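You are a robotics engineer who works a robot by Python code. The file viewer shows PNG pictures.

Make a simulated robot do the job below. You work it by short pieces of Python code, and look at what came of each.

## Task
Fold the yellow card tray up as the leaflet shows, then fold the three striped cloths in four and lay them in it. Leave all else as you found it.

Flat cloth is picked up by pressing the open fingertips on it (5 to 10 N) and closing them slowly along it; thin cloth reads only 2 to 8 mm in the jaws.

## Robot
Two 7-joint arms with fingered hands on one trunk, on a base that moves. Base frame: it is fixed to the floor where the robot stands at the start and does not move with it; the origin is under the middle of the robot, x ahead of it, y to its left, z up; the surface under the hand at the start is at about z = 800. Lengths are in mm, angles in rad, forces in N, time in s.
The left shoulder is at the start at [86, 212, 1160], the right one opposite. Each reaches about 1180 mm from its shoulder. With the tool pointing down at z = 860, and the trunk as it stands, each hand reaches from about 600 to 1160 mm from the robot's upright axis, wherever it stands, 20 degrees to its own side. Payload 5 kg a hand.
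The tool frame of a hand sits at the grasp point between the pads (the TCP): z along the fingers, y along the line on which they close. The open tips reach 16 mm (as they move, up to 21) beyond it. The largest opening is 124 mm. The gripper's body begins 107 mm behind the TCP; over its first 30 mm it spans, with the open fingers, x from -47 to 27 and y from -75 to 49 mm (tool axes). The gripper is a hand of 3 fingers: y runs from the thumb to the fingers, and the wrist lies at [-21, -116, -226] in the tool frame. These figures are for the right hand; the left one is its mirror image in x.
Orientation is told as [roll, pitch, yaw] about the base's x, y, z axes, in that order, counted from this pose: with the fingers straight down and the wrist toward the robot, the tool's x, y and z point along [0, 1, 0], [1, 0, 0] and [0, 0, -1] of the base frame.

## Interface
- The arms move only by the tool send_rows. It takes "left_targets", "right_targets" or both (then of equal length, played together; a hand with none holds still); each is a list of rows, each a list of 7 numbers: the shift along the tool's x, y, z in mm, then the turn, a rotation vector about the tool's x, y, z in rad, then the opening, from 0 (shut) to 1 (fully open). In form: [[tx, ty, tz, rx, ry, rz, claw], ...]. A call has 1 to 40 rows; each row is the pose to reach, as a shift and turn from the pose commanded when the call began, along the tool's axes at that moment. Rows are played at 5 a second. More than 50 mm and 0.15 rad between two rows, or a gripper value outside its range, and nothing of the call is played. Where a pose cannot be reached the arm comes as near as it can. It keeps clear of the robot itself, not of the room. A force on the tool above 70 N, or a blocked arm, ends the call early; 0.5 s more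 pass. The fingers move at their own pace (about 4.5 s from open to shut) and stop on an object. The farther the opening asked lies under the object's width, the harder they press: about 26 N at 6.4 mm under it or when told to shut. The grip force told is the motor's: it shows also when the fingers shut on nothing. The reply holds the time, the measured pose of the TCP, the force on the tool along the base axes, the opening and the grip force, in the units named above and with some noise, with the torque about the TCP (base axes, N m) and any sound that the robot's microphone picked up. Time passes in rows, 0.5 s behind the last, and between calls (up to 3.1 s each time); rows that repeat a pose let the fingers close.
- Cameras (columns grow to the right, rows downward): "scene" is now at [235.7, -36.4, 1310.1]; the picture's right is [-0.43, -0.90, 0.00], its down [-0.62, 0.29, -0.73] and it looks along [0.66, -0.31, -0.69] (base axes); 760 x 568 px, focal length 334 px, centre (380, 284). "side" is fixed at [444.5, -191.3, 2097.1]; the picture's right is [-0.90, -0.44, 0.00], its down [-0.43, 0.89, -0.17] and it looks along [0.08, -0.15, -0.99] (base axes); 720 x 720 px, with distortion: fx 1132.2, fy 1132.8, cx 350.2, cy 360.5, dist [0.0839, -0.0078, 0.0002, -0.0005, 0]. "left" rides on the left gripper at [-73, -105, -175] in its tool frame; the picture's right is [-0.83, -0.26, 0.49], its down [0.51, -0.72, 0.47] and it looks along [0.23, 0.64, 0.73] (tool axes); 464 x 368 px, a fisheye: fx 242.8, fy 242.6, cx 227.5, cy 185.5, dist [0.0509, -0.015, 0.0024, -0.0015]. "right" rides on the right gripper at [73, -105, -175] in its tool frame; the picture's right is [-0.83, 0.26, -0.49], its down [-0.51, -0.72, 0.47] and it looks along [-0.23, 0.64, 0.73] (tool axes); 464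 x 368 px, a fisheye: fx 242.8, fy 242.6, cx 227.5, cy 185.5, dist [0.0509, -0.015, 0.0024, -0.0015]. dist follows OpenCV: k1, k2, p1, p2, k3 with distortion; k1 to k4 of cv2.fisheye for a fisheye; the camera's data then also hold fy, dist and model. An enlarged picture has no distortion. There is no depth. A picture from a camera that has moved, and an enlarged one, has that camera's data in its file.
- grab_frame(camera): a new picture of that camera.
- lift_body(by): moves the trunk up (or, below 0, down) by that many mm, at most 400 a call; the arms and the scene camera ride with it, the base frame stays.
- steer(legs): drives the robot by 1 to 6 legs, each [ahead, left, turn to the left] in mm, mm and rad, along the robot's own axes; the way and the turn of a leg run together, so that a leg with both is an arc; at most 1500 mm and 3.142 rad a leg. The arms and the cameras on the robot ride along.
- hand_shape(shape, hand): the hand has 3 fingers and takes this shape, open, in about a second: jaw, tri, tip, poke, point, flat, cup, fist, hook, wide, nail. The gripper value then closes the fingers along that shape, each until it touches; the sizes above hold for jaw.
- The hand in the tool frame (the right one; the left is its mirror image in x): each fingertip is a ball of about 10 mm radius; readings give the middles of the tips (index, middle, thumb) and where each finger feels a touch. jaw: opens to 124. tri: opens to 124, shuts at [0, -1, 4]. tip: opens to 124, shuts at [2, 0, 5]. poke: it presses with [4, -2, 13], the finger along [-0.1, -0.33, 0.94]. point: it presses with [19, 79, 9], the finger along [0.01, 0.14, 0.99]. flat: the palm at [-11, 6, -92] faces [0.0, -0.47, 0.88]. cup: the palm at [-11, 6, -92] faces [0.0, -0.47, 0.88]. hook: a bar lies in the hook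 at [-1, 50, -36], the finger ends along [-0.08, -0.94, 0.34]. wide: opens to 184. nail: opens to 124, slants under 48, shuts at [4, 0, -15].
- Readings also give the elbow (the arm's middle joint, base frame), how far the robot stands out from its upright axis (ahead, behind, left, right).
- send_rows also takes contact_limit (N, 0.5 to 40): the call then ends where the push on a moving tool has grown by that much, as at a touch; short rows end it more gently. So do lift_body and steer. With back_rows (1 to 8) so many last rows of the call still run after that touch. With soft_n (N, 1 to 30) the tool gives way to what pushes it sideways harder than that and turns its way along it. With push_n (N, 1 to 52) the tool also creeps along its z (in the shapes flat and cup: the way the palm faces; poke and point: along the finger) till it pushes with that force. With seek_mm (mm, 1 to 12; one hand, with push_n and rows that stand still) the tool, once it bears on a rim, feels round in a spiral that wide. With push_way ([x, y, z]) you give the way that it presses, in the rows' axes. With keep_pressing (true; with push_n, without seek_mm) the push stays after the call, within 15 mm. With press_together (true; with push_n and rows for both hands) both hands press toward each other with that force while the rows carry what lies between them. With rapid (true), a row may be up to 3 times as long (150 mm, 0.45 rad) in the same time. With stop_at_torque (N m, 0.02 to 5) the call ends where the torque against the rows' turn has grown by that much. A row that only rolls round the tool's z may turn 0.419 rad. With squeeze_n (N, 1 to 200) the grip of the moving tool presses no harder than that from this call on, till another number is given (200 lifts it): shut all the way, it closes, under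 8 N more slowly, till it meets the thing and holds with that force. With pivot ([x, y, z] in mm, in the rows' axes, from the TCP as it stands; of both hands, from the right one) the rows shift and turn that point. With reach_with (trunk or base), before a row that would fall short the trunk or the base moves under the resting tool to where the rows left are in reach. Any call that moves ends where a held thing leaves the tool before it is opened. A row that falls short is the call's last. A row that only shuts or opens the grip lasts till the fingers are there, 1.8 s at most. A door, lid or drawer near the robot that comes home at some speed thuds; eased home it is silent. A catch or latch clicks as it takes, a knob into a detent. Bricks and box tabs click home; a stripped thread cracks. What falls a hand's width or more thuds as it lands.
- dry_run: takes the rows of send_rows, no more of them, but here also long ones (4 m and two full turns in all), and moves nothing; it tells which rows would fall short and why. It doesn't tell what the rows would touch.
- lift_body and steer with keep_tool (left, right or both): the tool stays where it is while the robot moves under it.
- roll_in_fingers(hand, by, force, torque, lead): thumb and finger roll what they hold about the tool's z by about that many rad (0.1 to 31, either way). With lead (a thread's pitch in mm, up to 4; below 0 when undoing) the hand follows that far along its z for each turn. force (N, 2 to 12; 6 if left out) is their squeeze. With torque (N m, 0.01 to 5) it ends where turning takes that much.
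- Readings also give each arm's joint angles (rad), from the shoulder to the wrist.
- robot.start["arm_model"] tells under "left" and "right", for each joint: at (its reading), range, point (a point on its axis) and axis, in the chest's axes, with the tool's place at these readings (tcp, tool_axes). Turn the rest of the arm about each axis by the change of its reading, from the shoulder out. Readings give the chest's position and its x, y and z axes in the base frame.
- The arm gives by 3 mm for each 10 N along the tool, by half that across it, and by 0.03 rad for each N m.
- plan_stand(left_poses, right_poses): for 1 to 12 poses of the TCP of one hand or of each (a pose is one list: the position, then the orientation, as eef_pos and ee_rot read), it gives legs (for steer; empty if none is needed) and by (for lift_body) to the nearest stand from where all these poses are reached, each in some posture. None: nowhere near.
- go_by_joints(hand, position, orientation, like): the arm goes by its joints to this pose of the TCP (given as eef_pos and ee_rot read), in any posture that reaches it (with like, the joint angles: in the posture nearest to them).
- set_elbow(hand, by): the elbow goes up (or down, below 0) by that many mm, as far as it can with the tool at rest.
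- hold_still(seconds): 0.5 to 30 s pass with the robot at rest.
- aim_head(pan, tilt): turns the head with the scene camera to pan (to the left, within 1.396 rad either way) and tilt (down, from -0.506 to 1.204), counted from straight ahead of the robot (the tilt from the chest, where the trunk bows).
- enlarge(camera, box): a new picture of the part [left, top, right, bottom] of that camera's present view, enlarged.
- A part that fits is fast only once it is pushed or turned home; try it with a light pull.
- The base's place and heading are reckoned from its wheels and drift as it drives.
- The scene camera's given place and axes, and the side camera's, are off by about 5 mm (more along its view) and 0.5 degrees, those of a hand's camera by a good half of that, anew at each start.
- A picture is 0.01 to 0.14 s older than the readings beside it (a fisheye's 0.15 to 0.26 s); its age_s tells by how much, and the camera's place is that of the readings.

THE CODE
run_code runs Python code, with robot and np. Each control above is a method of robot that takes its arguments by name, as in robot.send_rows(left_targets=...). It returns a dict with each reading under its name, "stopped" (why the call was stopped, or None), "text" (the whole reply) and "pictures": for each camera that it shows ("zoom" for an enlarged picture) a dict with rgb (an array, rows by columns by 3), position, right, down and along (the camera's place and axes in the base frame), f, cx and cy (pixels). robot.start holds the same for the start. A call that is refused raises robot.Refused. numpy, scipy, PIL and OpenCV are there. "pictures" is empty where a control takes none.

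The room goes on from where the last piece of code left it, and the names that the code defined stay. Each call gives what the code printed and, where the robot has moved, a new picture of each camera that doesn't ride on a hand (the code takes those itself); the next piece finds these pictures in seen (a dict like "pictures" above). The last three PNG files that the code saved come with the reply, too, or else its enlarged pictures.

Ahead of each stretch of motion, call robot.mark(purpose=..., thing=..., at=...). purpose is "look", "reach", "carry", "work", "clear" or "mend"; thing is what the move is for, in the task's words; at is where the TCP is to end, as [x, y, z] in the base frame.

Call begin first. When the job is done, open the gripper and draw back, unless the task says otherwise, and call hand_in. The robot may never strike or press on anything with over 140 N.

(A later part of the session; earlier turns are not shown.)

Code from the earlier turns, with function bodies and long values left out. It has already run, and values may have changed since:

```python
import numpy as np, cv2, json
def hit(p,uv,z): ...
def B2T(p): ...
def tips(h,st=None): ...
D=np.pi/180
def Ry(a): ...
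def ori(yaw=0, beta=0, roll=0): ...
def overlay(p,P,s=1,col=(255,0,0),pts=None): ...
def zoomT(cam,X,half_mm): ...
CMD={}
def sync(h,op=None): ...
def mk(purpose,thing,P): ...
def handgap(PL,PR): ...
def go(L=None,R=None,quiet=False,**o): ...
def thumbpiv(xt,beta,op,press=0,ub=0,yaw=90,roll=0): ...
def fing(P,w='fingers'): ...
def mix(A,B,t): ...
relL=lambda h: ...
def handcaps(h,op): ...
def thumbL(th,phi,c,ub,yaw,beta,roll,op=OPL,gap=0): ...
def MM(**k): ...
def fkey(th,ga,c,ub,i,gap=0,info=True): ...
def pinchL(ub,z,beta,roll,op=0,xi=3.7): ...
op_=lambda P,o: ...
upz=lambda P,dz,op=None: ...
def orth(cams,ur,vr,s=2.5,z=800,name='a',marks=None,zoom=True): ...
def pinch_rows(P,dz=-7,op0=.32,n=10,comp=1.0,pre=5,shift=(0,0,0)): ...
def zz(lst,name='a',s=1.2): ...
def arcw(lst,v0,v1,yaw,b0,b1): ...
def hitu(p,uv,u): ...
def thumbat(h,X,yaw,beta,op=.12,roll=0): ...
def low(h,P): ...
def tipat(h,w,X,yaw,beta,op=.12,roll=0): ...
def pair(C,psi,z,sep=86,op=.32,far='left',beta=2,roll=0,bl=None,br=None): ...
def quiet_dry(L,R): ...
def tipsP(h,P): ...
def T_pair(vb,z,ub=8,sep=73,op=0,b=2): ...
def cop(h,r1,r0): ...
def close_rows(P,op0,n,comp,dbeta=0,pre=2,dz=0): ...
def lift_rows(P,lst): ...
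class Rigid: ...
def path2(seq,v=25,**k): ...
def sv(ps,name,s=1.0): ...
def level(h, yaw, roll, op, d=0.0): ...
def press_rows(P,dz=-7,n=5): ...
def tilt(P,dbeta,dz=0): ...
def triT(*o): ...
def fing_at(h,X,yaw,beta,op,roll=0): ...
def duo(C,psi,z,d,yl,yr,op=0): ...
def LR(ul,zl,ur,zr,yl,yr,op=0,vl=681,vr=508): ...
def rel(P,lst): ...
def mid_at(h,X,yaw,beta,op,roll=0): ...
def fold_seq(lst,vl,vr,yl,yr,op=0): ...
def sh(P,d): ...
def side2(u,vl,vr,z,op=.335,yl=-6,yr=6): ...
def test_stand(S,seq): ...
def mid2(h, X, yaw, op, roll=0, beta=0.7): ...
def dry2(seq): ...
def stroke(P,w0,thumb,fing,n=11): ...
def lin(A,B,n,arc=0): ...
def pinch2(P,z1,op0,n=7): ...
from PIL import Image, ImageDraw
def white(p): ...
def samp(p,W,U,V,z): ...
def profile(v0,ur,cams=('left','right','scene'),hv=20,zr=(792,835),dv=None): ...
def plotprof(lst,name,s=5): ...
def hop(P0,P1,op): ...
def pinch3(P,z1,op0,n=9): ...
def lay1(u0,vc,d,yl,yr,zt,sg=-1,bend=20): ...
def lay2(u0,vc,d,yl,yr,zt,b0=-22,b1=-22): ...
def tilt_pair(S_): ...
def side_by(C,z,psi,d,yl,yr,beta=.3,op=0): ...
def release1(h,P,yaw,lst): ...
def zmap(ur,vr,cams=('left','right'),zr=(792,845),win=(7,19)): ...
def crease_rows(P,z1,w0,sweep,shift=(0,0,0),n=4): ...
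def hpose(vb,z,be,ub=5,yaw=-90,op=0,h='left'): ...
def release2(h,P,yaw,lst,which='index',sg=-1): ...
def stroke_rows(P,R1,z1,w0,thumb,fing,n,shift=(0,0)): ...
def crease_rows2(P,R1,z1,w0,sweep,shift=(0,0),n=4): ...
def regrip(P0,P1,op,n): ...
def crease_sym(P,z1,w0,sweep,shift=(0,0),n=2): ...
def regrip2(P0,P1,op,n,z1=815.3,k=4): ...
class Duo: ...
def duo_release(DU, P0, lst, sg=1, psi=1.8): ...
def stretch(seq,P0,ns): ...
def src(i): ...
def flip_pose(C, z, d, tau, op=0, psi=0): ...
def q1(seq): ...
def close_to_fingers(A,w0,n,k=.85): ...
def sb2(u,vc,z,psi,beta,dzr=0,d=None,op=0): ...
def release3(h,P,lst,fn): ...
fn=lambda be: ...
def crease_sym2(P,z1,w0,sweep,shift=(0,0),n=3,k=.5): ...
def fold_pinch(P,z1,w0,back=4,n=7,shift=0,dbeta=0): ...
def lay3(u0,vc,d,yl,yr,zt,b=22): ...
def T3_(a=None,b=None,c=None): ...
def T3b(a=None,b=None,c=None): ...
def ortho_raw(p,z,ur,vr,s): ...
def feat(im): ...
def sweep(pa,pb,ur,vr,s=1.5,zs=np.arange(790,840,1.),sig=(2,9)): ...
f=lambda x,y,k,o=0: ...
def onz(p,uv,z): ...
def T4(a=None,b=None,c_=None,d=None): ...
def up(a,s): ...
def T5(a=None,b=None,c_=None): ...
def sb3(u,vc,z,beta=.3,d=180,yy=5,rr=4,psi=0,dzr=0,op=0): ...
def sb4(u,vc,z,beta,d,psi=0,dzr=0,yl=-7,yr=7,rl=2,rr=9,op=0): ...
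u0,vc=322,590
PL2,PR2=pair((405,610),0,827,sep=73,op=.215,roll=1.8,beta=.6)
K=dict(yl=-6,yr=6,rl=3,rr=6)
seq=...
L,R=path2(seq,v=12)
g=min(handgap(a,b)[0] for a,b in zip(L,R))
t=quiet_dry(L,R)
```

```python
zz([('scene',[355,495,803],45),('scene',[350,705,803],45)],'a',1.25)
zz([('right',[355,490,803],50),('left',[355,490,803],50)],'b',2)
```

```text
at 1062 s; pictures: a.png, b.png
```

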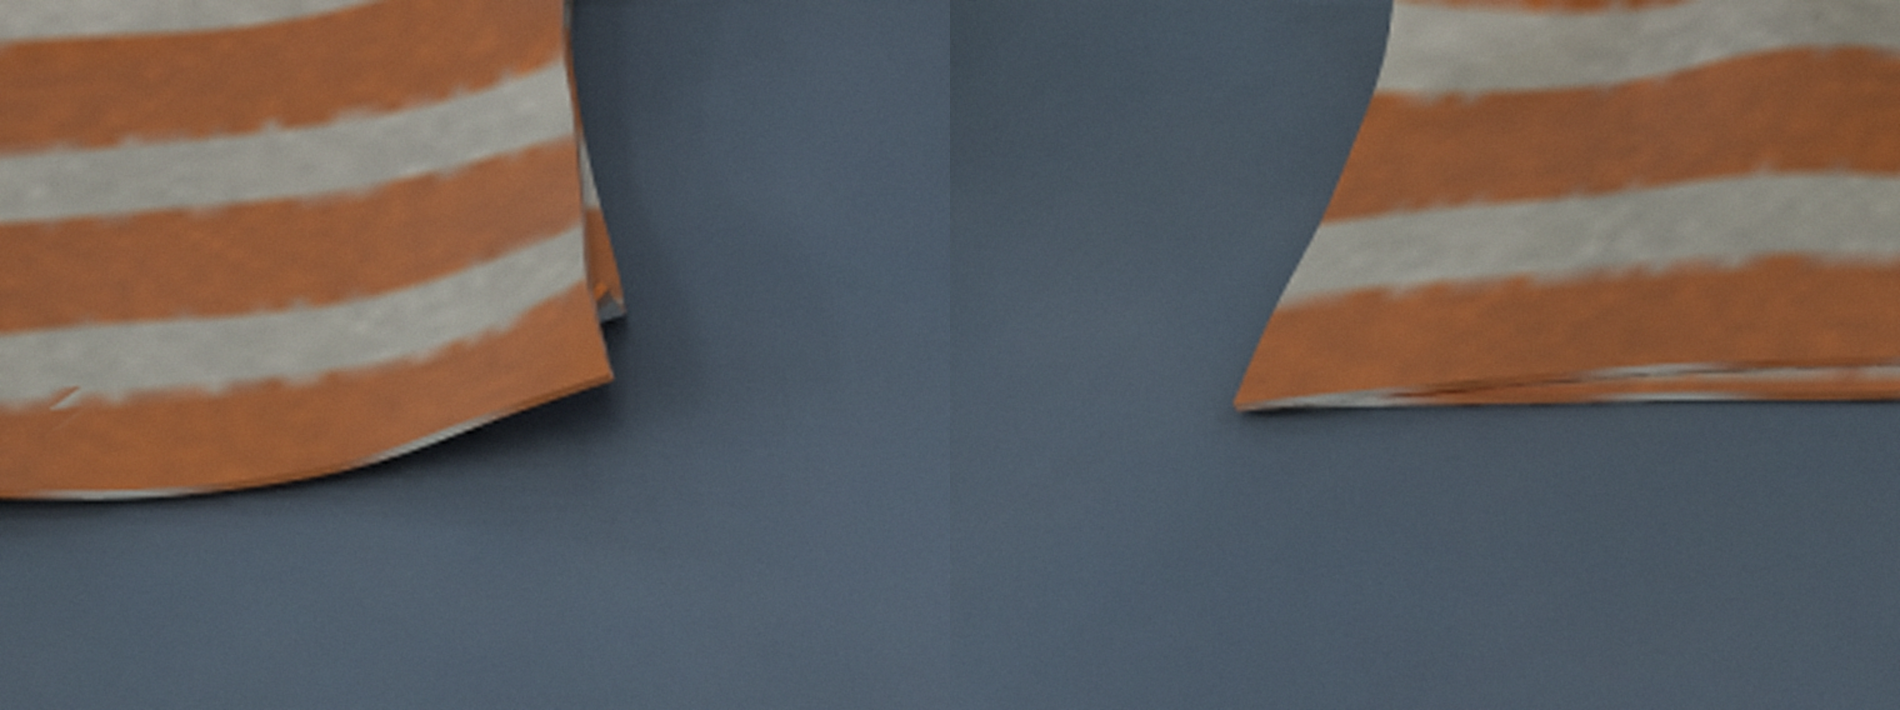

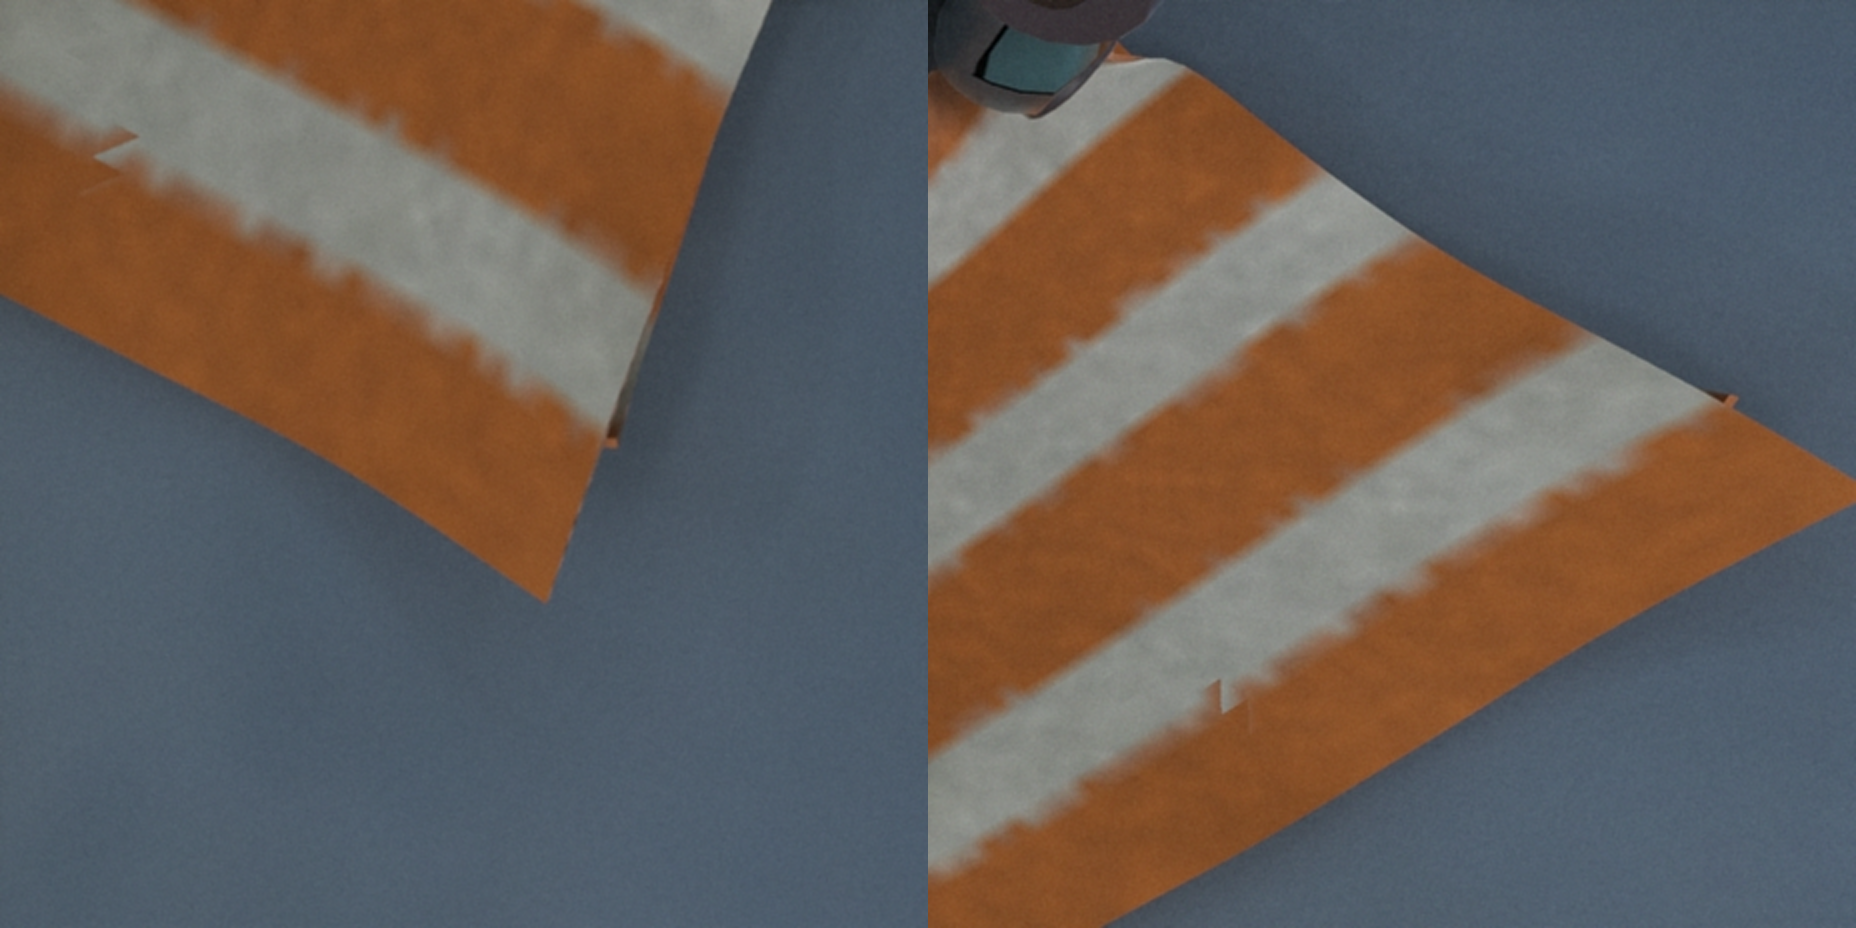

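```python
sA=zoomT('scene',[355,495,803],45); rA=zoomT('right',[355,490,803],50); lA=zoomT('left',[355,490,803],50)
print('tip',triT((sA,f(603,287,1.25)),(rA,f(614,445,2)),(lA,f(1735,401,2,928))),triT((sA,f(603,287,1.25)),(rA,f(614,445,2))))
print('top corner',triT((sA,f(612,378,1.25)),(rA,f(548,600,2))))
print('hinge',[B2T(hit(sA,f(627,314,1.25),z)).round(1) for z in (799,801)],[B2T(hit(rA,f(664,285,2),z)).round(1) for z in (799,801)])
print('w2 end',B2T(hit(sA,f(600,209,1.25),800)).round(1))
zz([('scene',[355,483,805],22)],'a',1.3)
```

```text
tip (array([356.2, 479. , 810.9]), [0.3, 1.7, 1.7]) (array([357.6, 479.1, 809.9]), [0.4, 0.4])
top corner (array([342. , 477.8, 809.2]), [0.4, 0.4])
hinge [array([[365.2, 478.2, 799. ]]), array([[362.8, 477.9, 801. ]])] [array([[371.4, 478.7, 799. ]]), array([[371.8, 479.3, 801. ]])]
w2 end [[384.  481.6 800. ]]
at 1062 s; pictures: a.png
```

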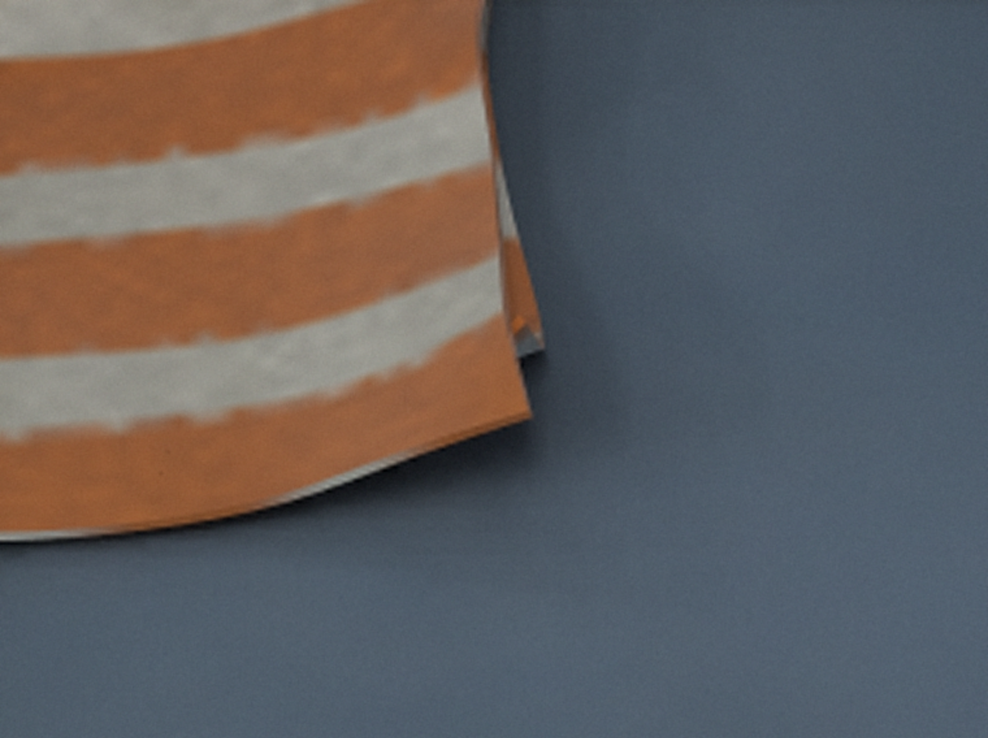

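```python
fn=lambda be: sb4(400,590,830,be,177,yl=-6,yr=6,rl=3*min(1,-be/15),rr=6*min(1,-be/15))
lstR=[(0,0,.09,-21),(0,1,.16,-18),(1,2,.23,-14),(3,4,.29,-10),(4,9,.32,-6),(4,20,.32,-3),(0,36,.31,0)]
lstL=[(0,0,.09,-21),(0,1,.16,-18),(2,1,.23,-14),(9,0,.29,-10),(17,0,.32,-6),(20,10,.32,-3),(14,34,.31,0)]
a=release3('left',CMD['left'],lstL,fn); b=release3('right',CMD['right'],lstR,fn)
L,R=stretch(list(zip(a,b)),(CMD['left'],CMD['right']),[2,2,1,1,1,1,2])
end=((np.array([450,690,885.]),ori(-30,.5,0),.27),(np.array([405,510,885.]),ori(32,.5,0),.27))
L+=lin(L[-1],end[0],5); R+=lin(R[-1],end[1],5)
g=[handgap(x,y)[0] for x,y in zip(L,R)]; t=quiet_dry(L,R); print(len(L),np.round(g),t,min(min(t_[2] for t_ in tipsP('left',p)) for p in L),min(min(t_[2] for t_ in tipsP('right',p)) for p in R))
if t.startswith('every') and min(g)>6:
    mk('clear','orange striped cloth',R)
    r=go(L,R)
    zz([('scene',[405,600,805],160),('left',[405,610,805],140),('right',[405,595,805],140)],'a',1.15)
    orth(['scene','left','right'],(310,500),(450,750),s=2.0,z=802,name='b')
```

```text
15 [ 14.  14.  14.  13.  11.   5.   1.  -2.  -4.  -5.  19.  45.  72.  98. 101.] every row is in reach 812.5 810.6
at 1062 s; pictures: scene, side
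```

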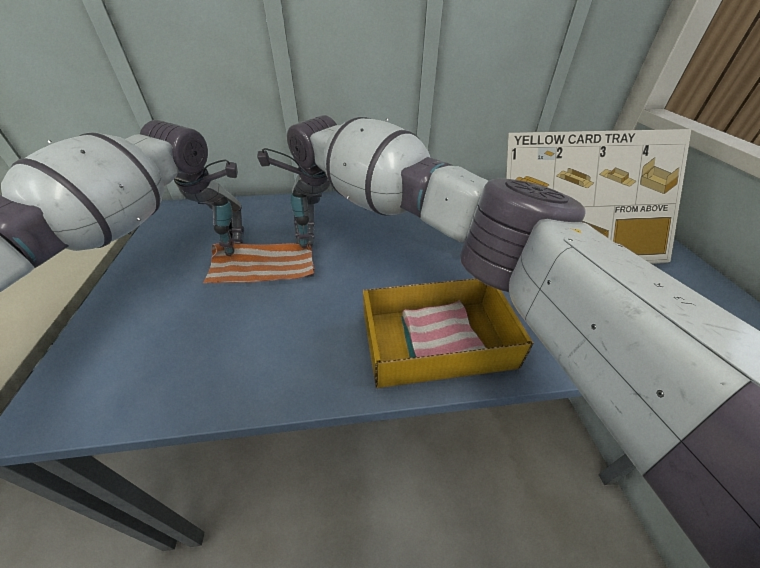

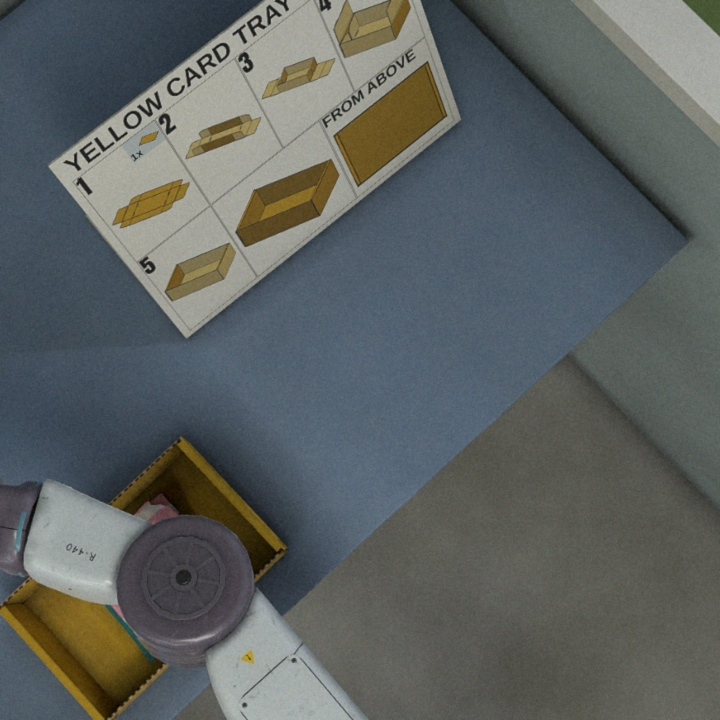

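```python
fn=lambda be: sb4(400,590,830,be,177,yl=-6-3*(1+be/22),yr=6+3*(1+be/22),rl=3*min(1,-be/21),rr=6)
lstR=[(0,1,.09,-21),(0,2.5,.16,-18),(1,3.5,.23,-14),(3,5,.29,-10),(4,9,.32,-6),(4,20,.32,-3),(0,36,.31,0)]
a=release3('left',CMD['left'],lstL,fn); b=release3('right',CMD['right'],lstR,fn)
L,R=stretch(list(zip(a,b)),(CMD['left'],CMD['right']),[2,2,1,1,1,1,2])
L+=lin(L[-1],end[0],5); R+=lin(R[-1],end[1],5)
g=[handgap(x,y)[0] for x,y in zip(L,R)]; t=quiet_dry(L,R); print(len(L),np.round(g),t,min(min(t_[2] for t_ in tipsP('left',p)) for p in L),min(min(t_[2] for t_ in tipsP('right',p)) for p in R))
if t.startswith('every') and min(g)>10:
    mk('clear','orange striped cloth',R)
    r=go(L,R)
    zz([('scene',[405,600,805],160),('left',[405,610,805],140),('right',[405,595,805],140)],'a',1.15)
    orth(['scene','left','right'],(310,500),(450,750),s=2.0,z=802,name='b')
```

```text
15 [ 15.  15.  16.  17.  19.  20.  23.  25.  26.  27.  44.  64.  84. 102. 101.] every row is in reach 812.6 811.7
t 1065.3 stopped None
  left T [450.78 690.9  885.6 ] rpy [ -0.11  -0.8  -29.87] F [-0.17  0.14 -0.1 ] w 33.3 g 0.1 elb [ -49.  936. 1064.]
  right T [404.36 510.89 885.7 ] rpy [ 0.11 -0.46 31.73] F [-0.71  0.13 -0.6 ] w 33.3 g 0.1 elb [  53.   75. 1097.]
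   > left joints allow a turn about the tool's z of: [1.222, -2.793]
   > right joints allow a turn about the tool's z of: [2.269, -1.571]
at 1065 s; pictures: scene, side, a.png, b.png
```

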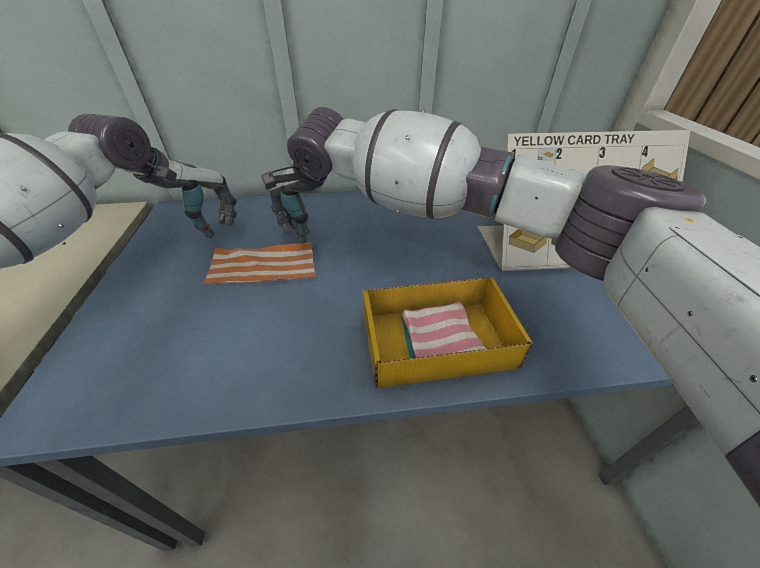

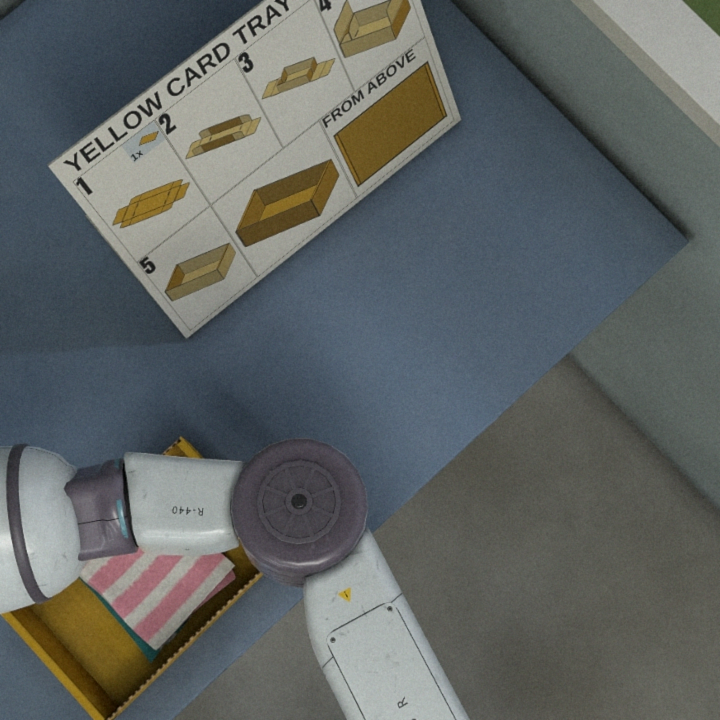

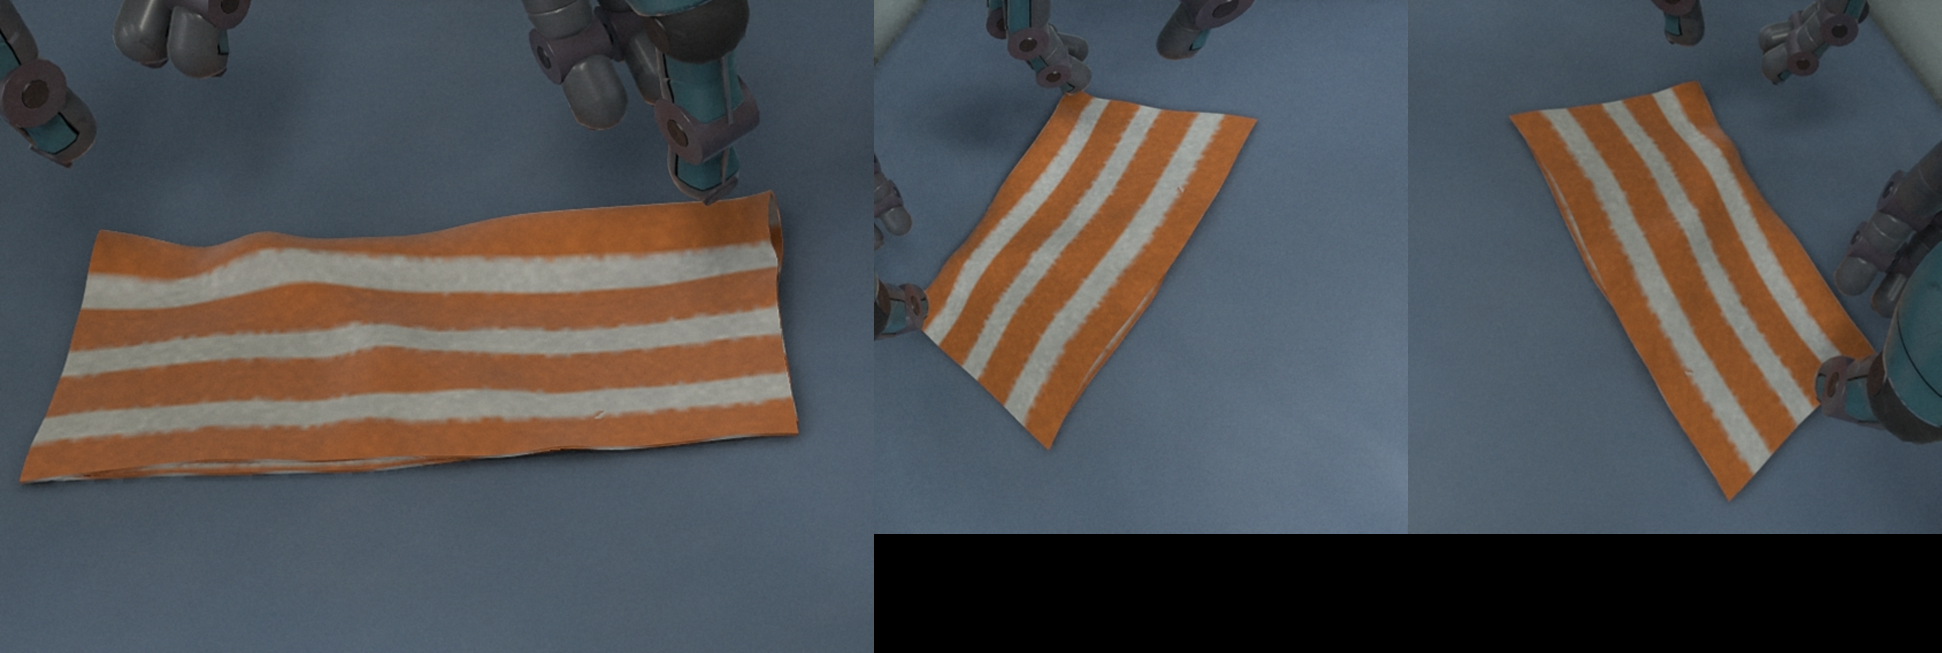

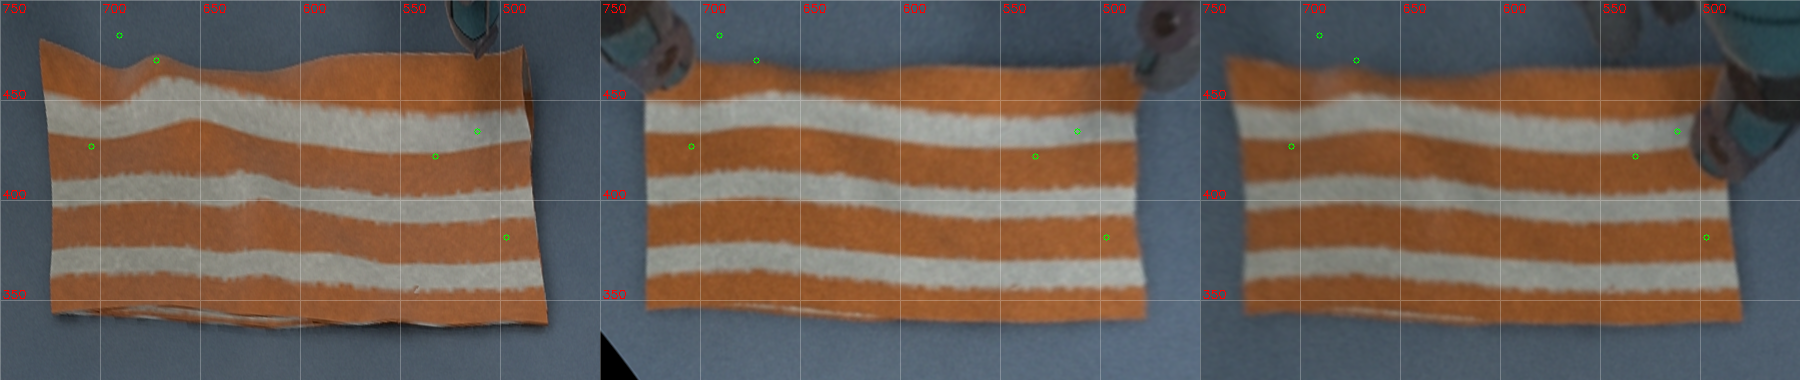

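```python
PL,PR=pair((405,606),2,827,sep=73,op=.215,roll=1.8,beta=.6)
print(tipsP('left',PL),tipsP('right',PR),handgap(PL,PR))
seq=[((np.array([442,662,878.]),ori(-58,.6,-1),.25),(np.array([374,533,880.]),ori(61,.6,-1),.25)),
     ((np.array([440,629,860.]),ori(-82,.6,-1.8),.23),(np.array([365,579,860.]),ori(85,.6,-1.8),.23)),
     (PL,PR)]
L,R=path2(seq,v=18); g=[handgap(a,b)[0] for a,b in zip(L,R)]; t=quiet_dry(L,R); print(len(L),np.round(g),t)
G_=Duo(op_(PL,0),op_(PR,0))
t2=q1(seq+[G_.at(G_.C-[0,0,14],2),G_.at(G_.C+[0,0,70],2),G_.at([350,550,965],2),G_.at([220,430,1008],2)]); print(t2)
if min(g)>8 and t.startswith('every') and t2.startswith('every'):
    mk('reach','orange striped cloth',L)
    FREE=go(L,R); sync('left',.215); sync('right',.215)
    print(np.round(B2T(tips('left')),1),np.round(B2T(tips('right')),1))
    orth(['scene','left','right'],(310,500),(450,750),s=2.0,z=802,name='b')
    zz([('scene',[405,605,808],145),('scene',[365,605,808],55)],'a',1.15)
```

```text
[array([430.4, 583.7, 822.6]), array([454.6, 584.3, 821.9]), array([437.5, 631.2, 823.1])] [array([356.2, 627.5, 822.1]), array([380.3, 628.5, 822.8]), array([366.5, 580.6, 823.1])] (np.float64(17.9), 'palm', 'palm')
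13 [97. 88. 75. 59. 44. 31. 21. 19. 23. 20. 17. 19. 18.] every row is in reach
every row is in reach
t 1068.4 stopped None
  left T [438.8  607.71 827.2 ] rpy [ -1.6   -0.63 -88.08] F [-0.28 -0.12  0.1 ] w 26.7 g 0.1 elb [  26.  805. 1046.]
  right T [365.32 605.35 826.6 ] rpy [-1.6  -0.57 91.94] F [-0.21  0.24 -0.4 ] w 27.5 g 0.0 elb [  61.  185. 1046.]
   > left joints allow a turn about the tool's z of: [0.349, -1.571]
   > right joints allow a turn about the tool's z of: [1.571, -0.698]
[[432.1 584.3 822.5]
 [454.4 585.5 822.2]
 [436.1 632.6 822.3]] [[356.4 628.3 821. ]
 [380.3 629.8 821.9]
 [366.2 581.6 822.6]]
at 1068 s; pictures: scene, side, b.png, a.png
```

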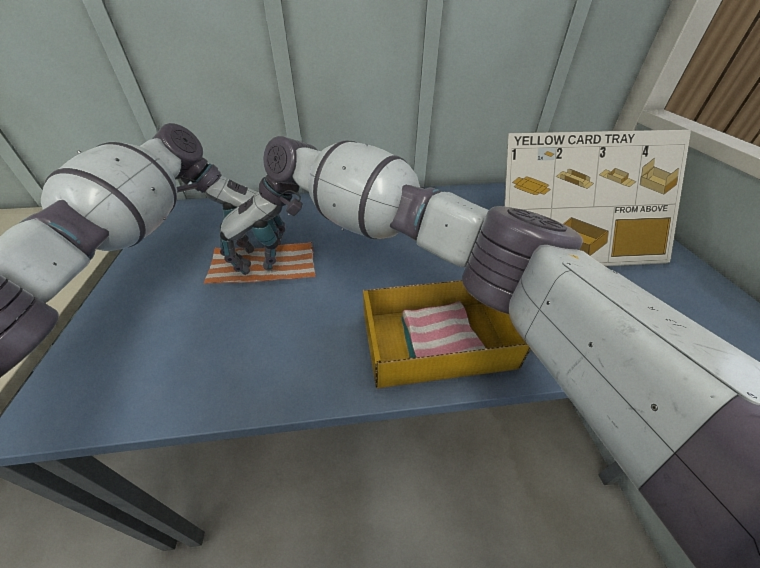

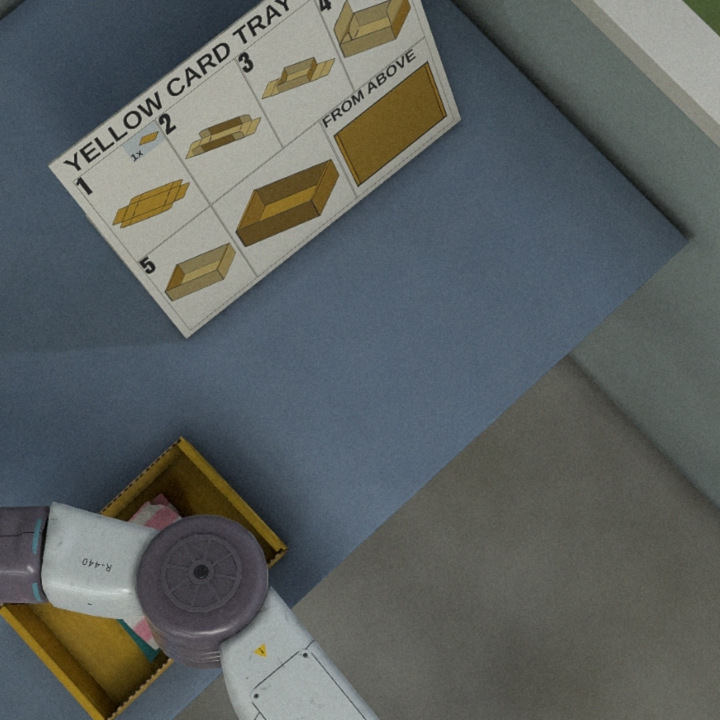

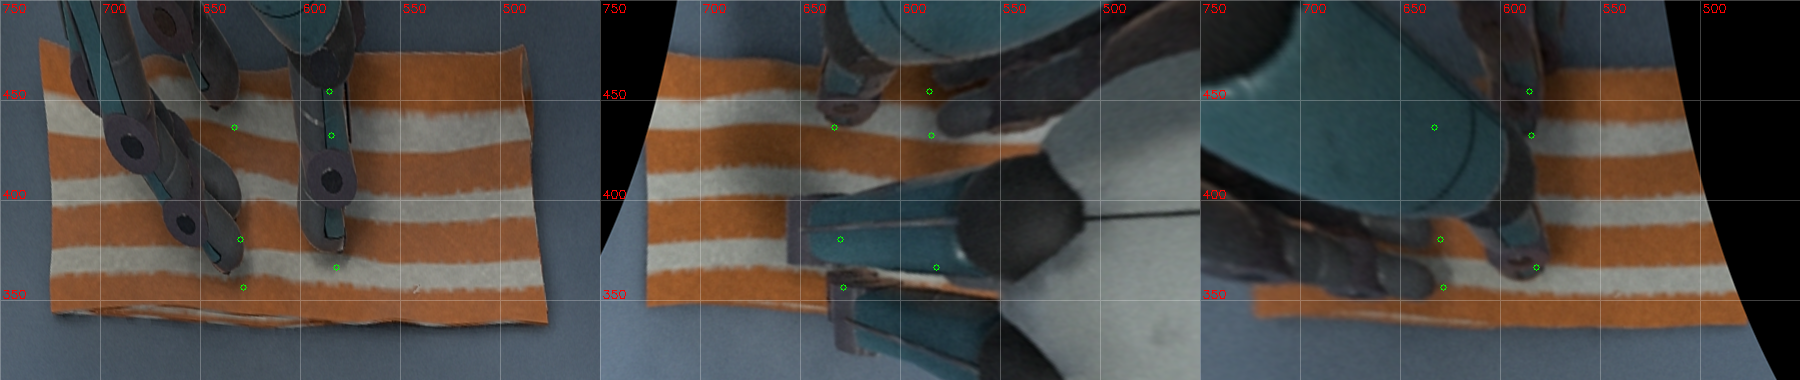

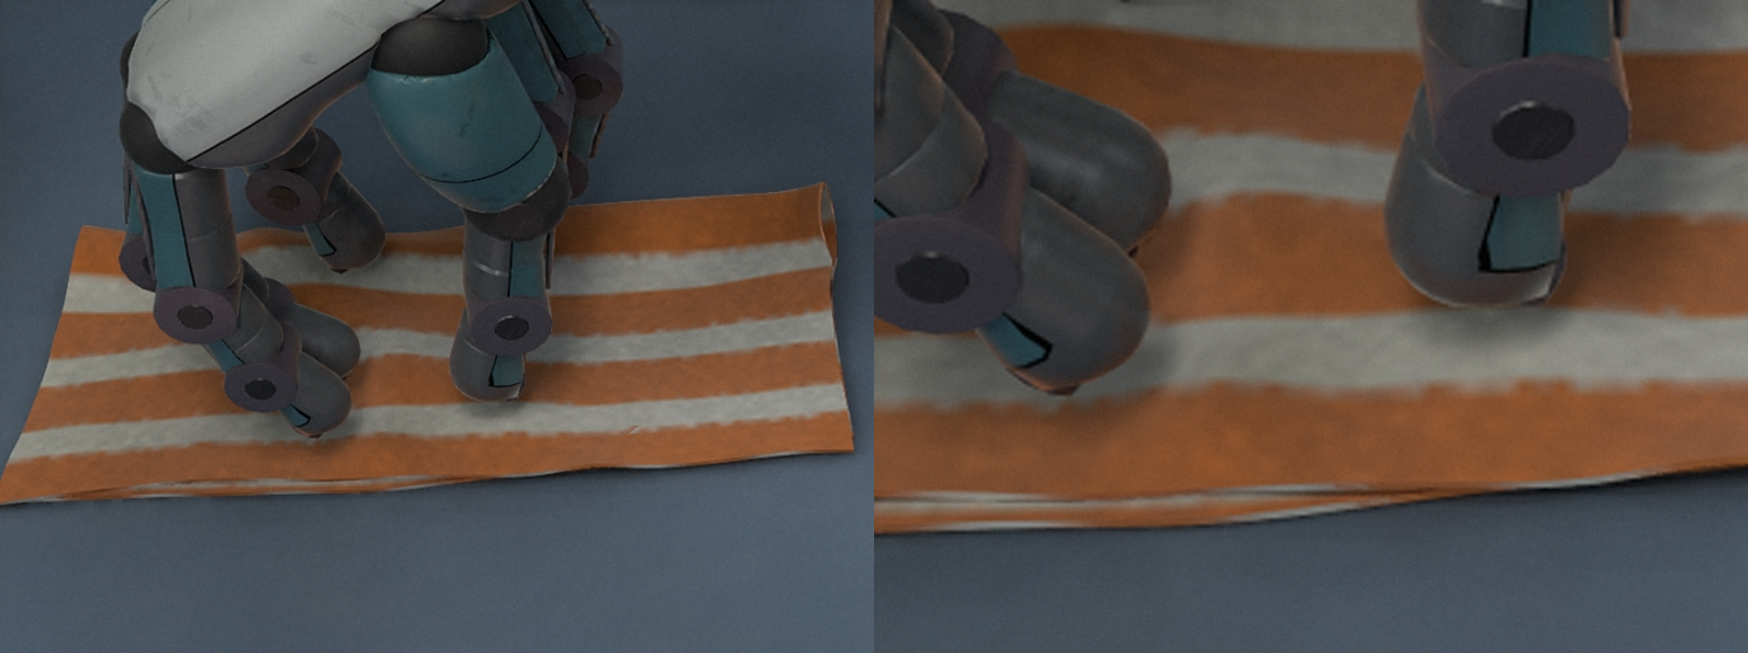

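```python
L=crease_sym(CMD['left'],815.5,26,8,(0,-1.2)); R=crease_sym(CMD['right'],815.5,26,8,(0,-1.2)); oL,oR=L[-1][2],R[-1][2]
mk('work','orange striped cloth',L)
r=go(L,R,push_n=7); sync('left',min(oL,r['left_width']/124) if r['stopped'] else oL); sync('right',min(oR,r['right_width']/124) if r['stopped'] else oR)
orth(['scene','left','right'],(310,500),(450,750),s=2.0,z=802,name='b')
zz([('scene',[405,605,808],145),('scene',[365,605,808],55)],'a',1.15)
zz([('left',[438,607,808],60),('right',[366,604,808],60)],'c',1.8)
```

```text
t 1071.9 stopped stopped in row 10 (left hand): the held thing left the tool; the commanded pose is now the measured one
  left T [439.42 606.77 827.4 ] rpy [ -1.6   -0.63 -88.08] F [-0.32 -0.03 -0.1 ] w 16.8 g 0.0 elb [  27.  804. 1044.]
  right T [365.64 604.08 826.3 ] rpy [-1.6  -0.57 91.83] F [-0.89  0.05 -0.7 ] w 16.8 g 0.1 elb [  60.  185. 1043.]
   > left joints allow a turn about the tool's z of: [0.349, -1.571]
   > right joints allow a turn about the tool's z of: [1.571, -0.698]
   > stopped in row 10 (left hand): the held thing left the tool; the commanded pose is now the measured one
at 1072 s; pictures: scene, side, b.png, a.png, c.png
```

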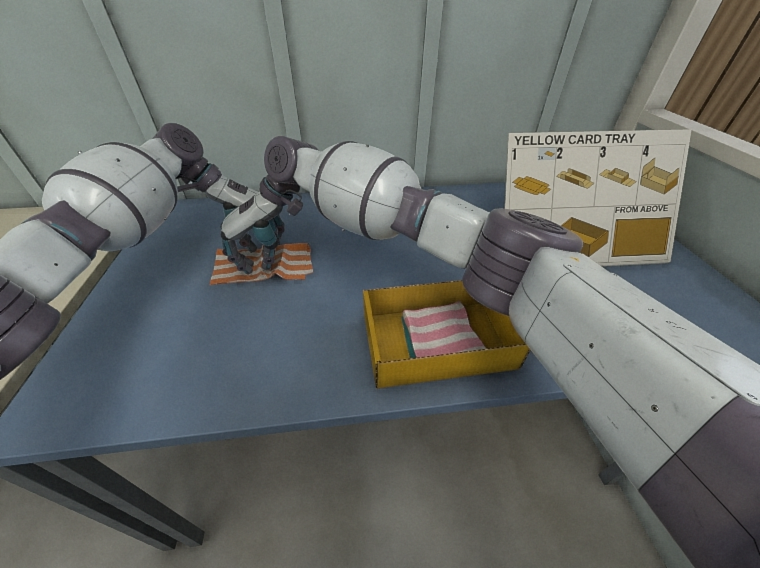

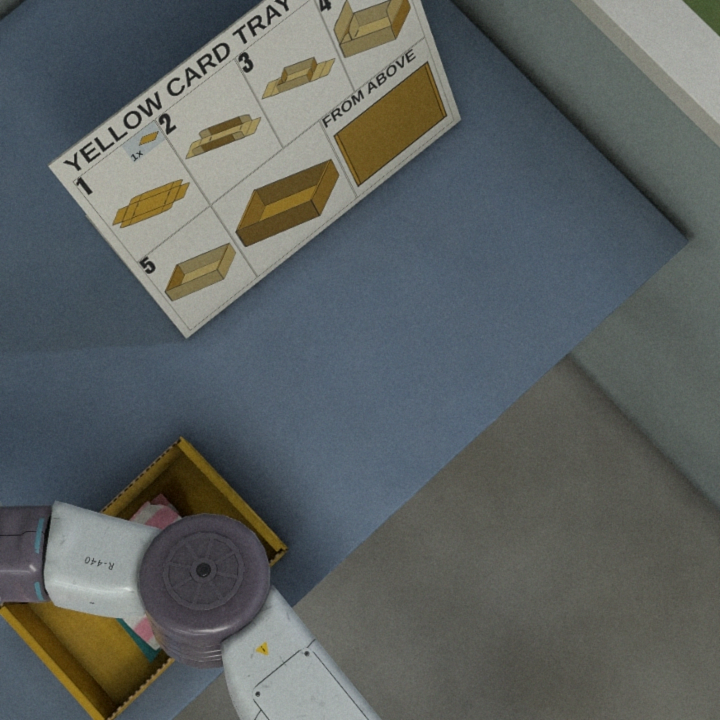

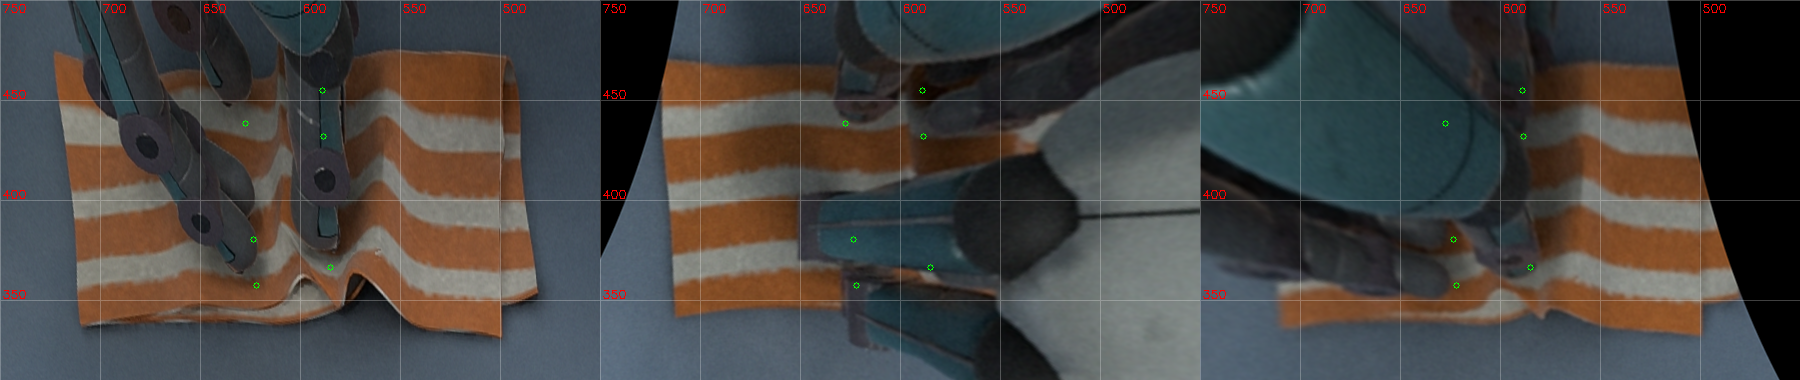

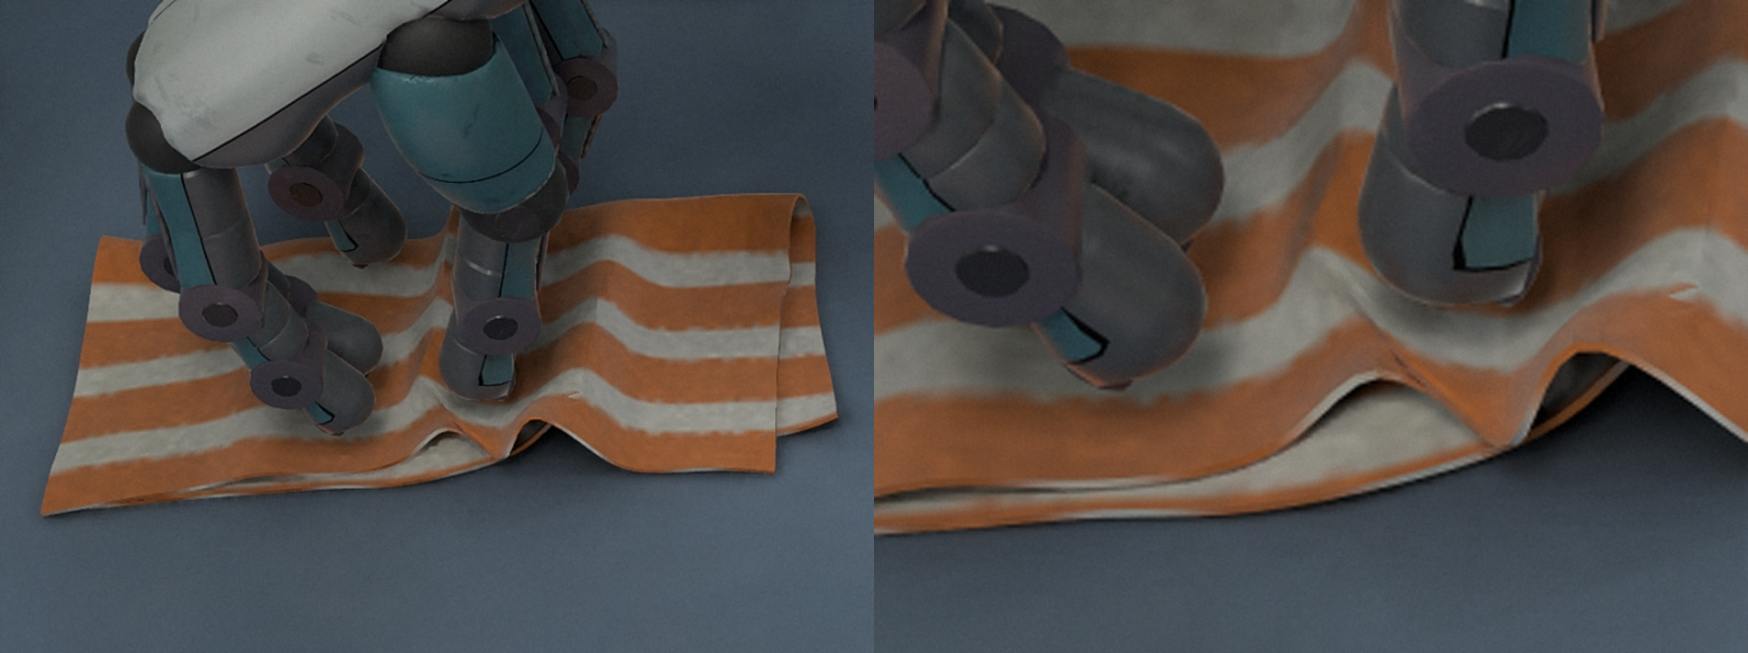

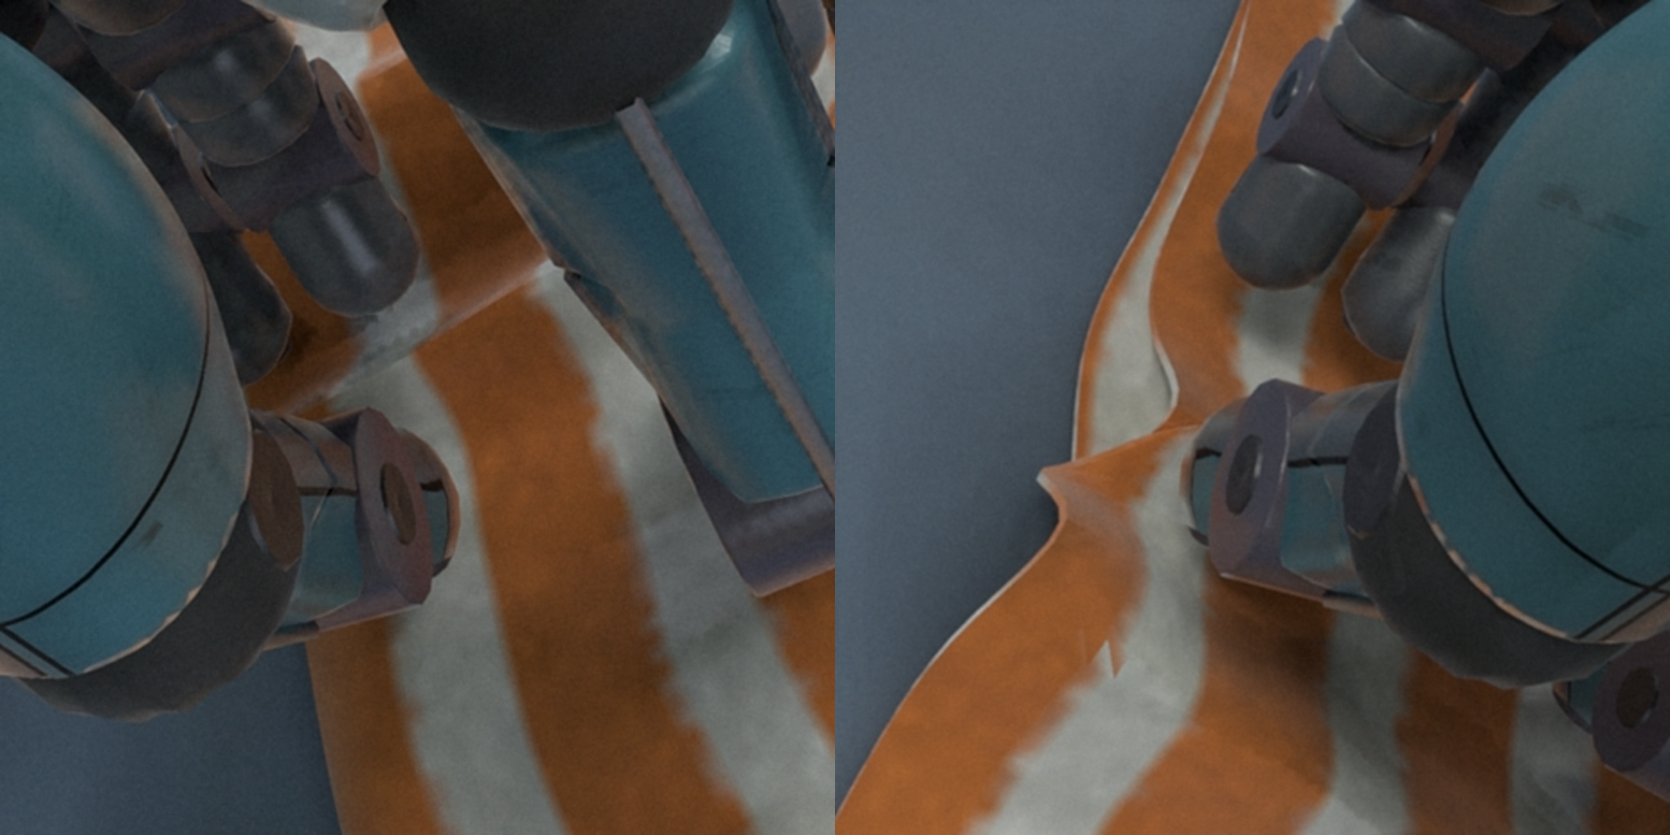

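```python
w0=79
HL,HR=pair((404,582),1,838,sep=73,op=w0/124,roll=1.8,beta=.6)
def via(P0,H,n=11):
    out=[]
    for i in range(1,n+1):
        t=i/n; s=np.clip((t-.15)/.85,0,1)
        out.append((np.array([*(P0[0][:2]*(1-s)+H[0][:2]*s),P0[0][2]+(H[0][2]-P0[0][2])*min(1,t*4)]),H[1],P0[2]+(H[2]-P0[2])*t))
    return out
La,Ra=via(CMD['left'],HL),via(CMD['right'],HR)
Ls=stroke_rows(HL,HL[1],815.5,w0,8,29,8); Rs=stroke_rows(HR,HR[1],815.5,w0,29,8,8)
print(tipsP('left',Ls[3]),tipsP('left',Ls[-3])); print(tipsP('right',Rs[3]),tipsP('right',Rs[-3]))
g=min(handgap(a,b)[0] for a,b in zip(La+Ls,Ra+Rs)); t=quiet_dry(La+Ls,Ra+Rs); print(g,t)
if g>8 and t.startswith('every'):
    mk('mend','orange striped cloth',La)
    r=go(La,Ra,quiet=True); print(r['left_width'],r['right_width'])
    if not r['stopped']:
        mk('mend','orange striped cloth',Ls)
        r=go(Ls,Rs,push_n=6); sync('left',Ls[-1][2]); sync('right',Rs[-1][2])
    orth(['scene','left','right'],(310,500),(450,750),s=2.0,z=802,name='b')
    zz([('scene',[405,600,808],150),('scene',[365,590,808],60)],'a',1.15)
```

```text
[array([429.5, 533.5, 811.1]), array([453.7, 533.3, 810.3]), array([436.5, 632.4, 811. ])] [array([430. , 504.8, 812.1]), array([454.2, 504.3, 811.3]), array([436.4, 640.1, 811.6])]
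[array([355.1, 630.1, 810.5]), array([379.3, 631.1, 811.3]), array([365.5, 531.5, 811. ])] [array([355. , 637.8, 811.5]), array([379.1, 639.1, 812.3]), array([366. , 502.8, 811.6])]
17.9 every row is in reach
66.7 66.7
t 1078.2 stopped None
  left T [436.7 571.9 833.6] rpy [ -1.49  -0.63 -89.05] F [-0.38 -0.38  0.  ] w 116.0 g 0.0 elb [  31.  790. 1040.]
  right T [364.38 571.13 832.6 ] rpy [-1.89 -0.69 91.03] F [-0.58  0.08 -1.  ] w 116.6 g 0.0 elb [  55.  153. 1036.]
   > left joints allow a turn about the tool's z of: [0.349, -1.571]
   > right joints allow a turn about the tool's z of: [1.745, -0.873]
at 1078 s; pictures: scene, side, b.png, a.png
```

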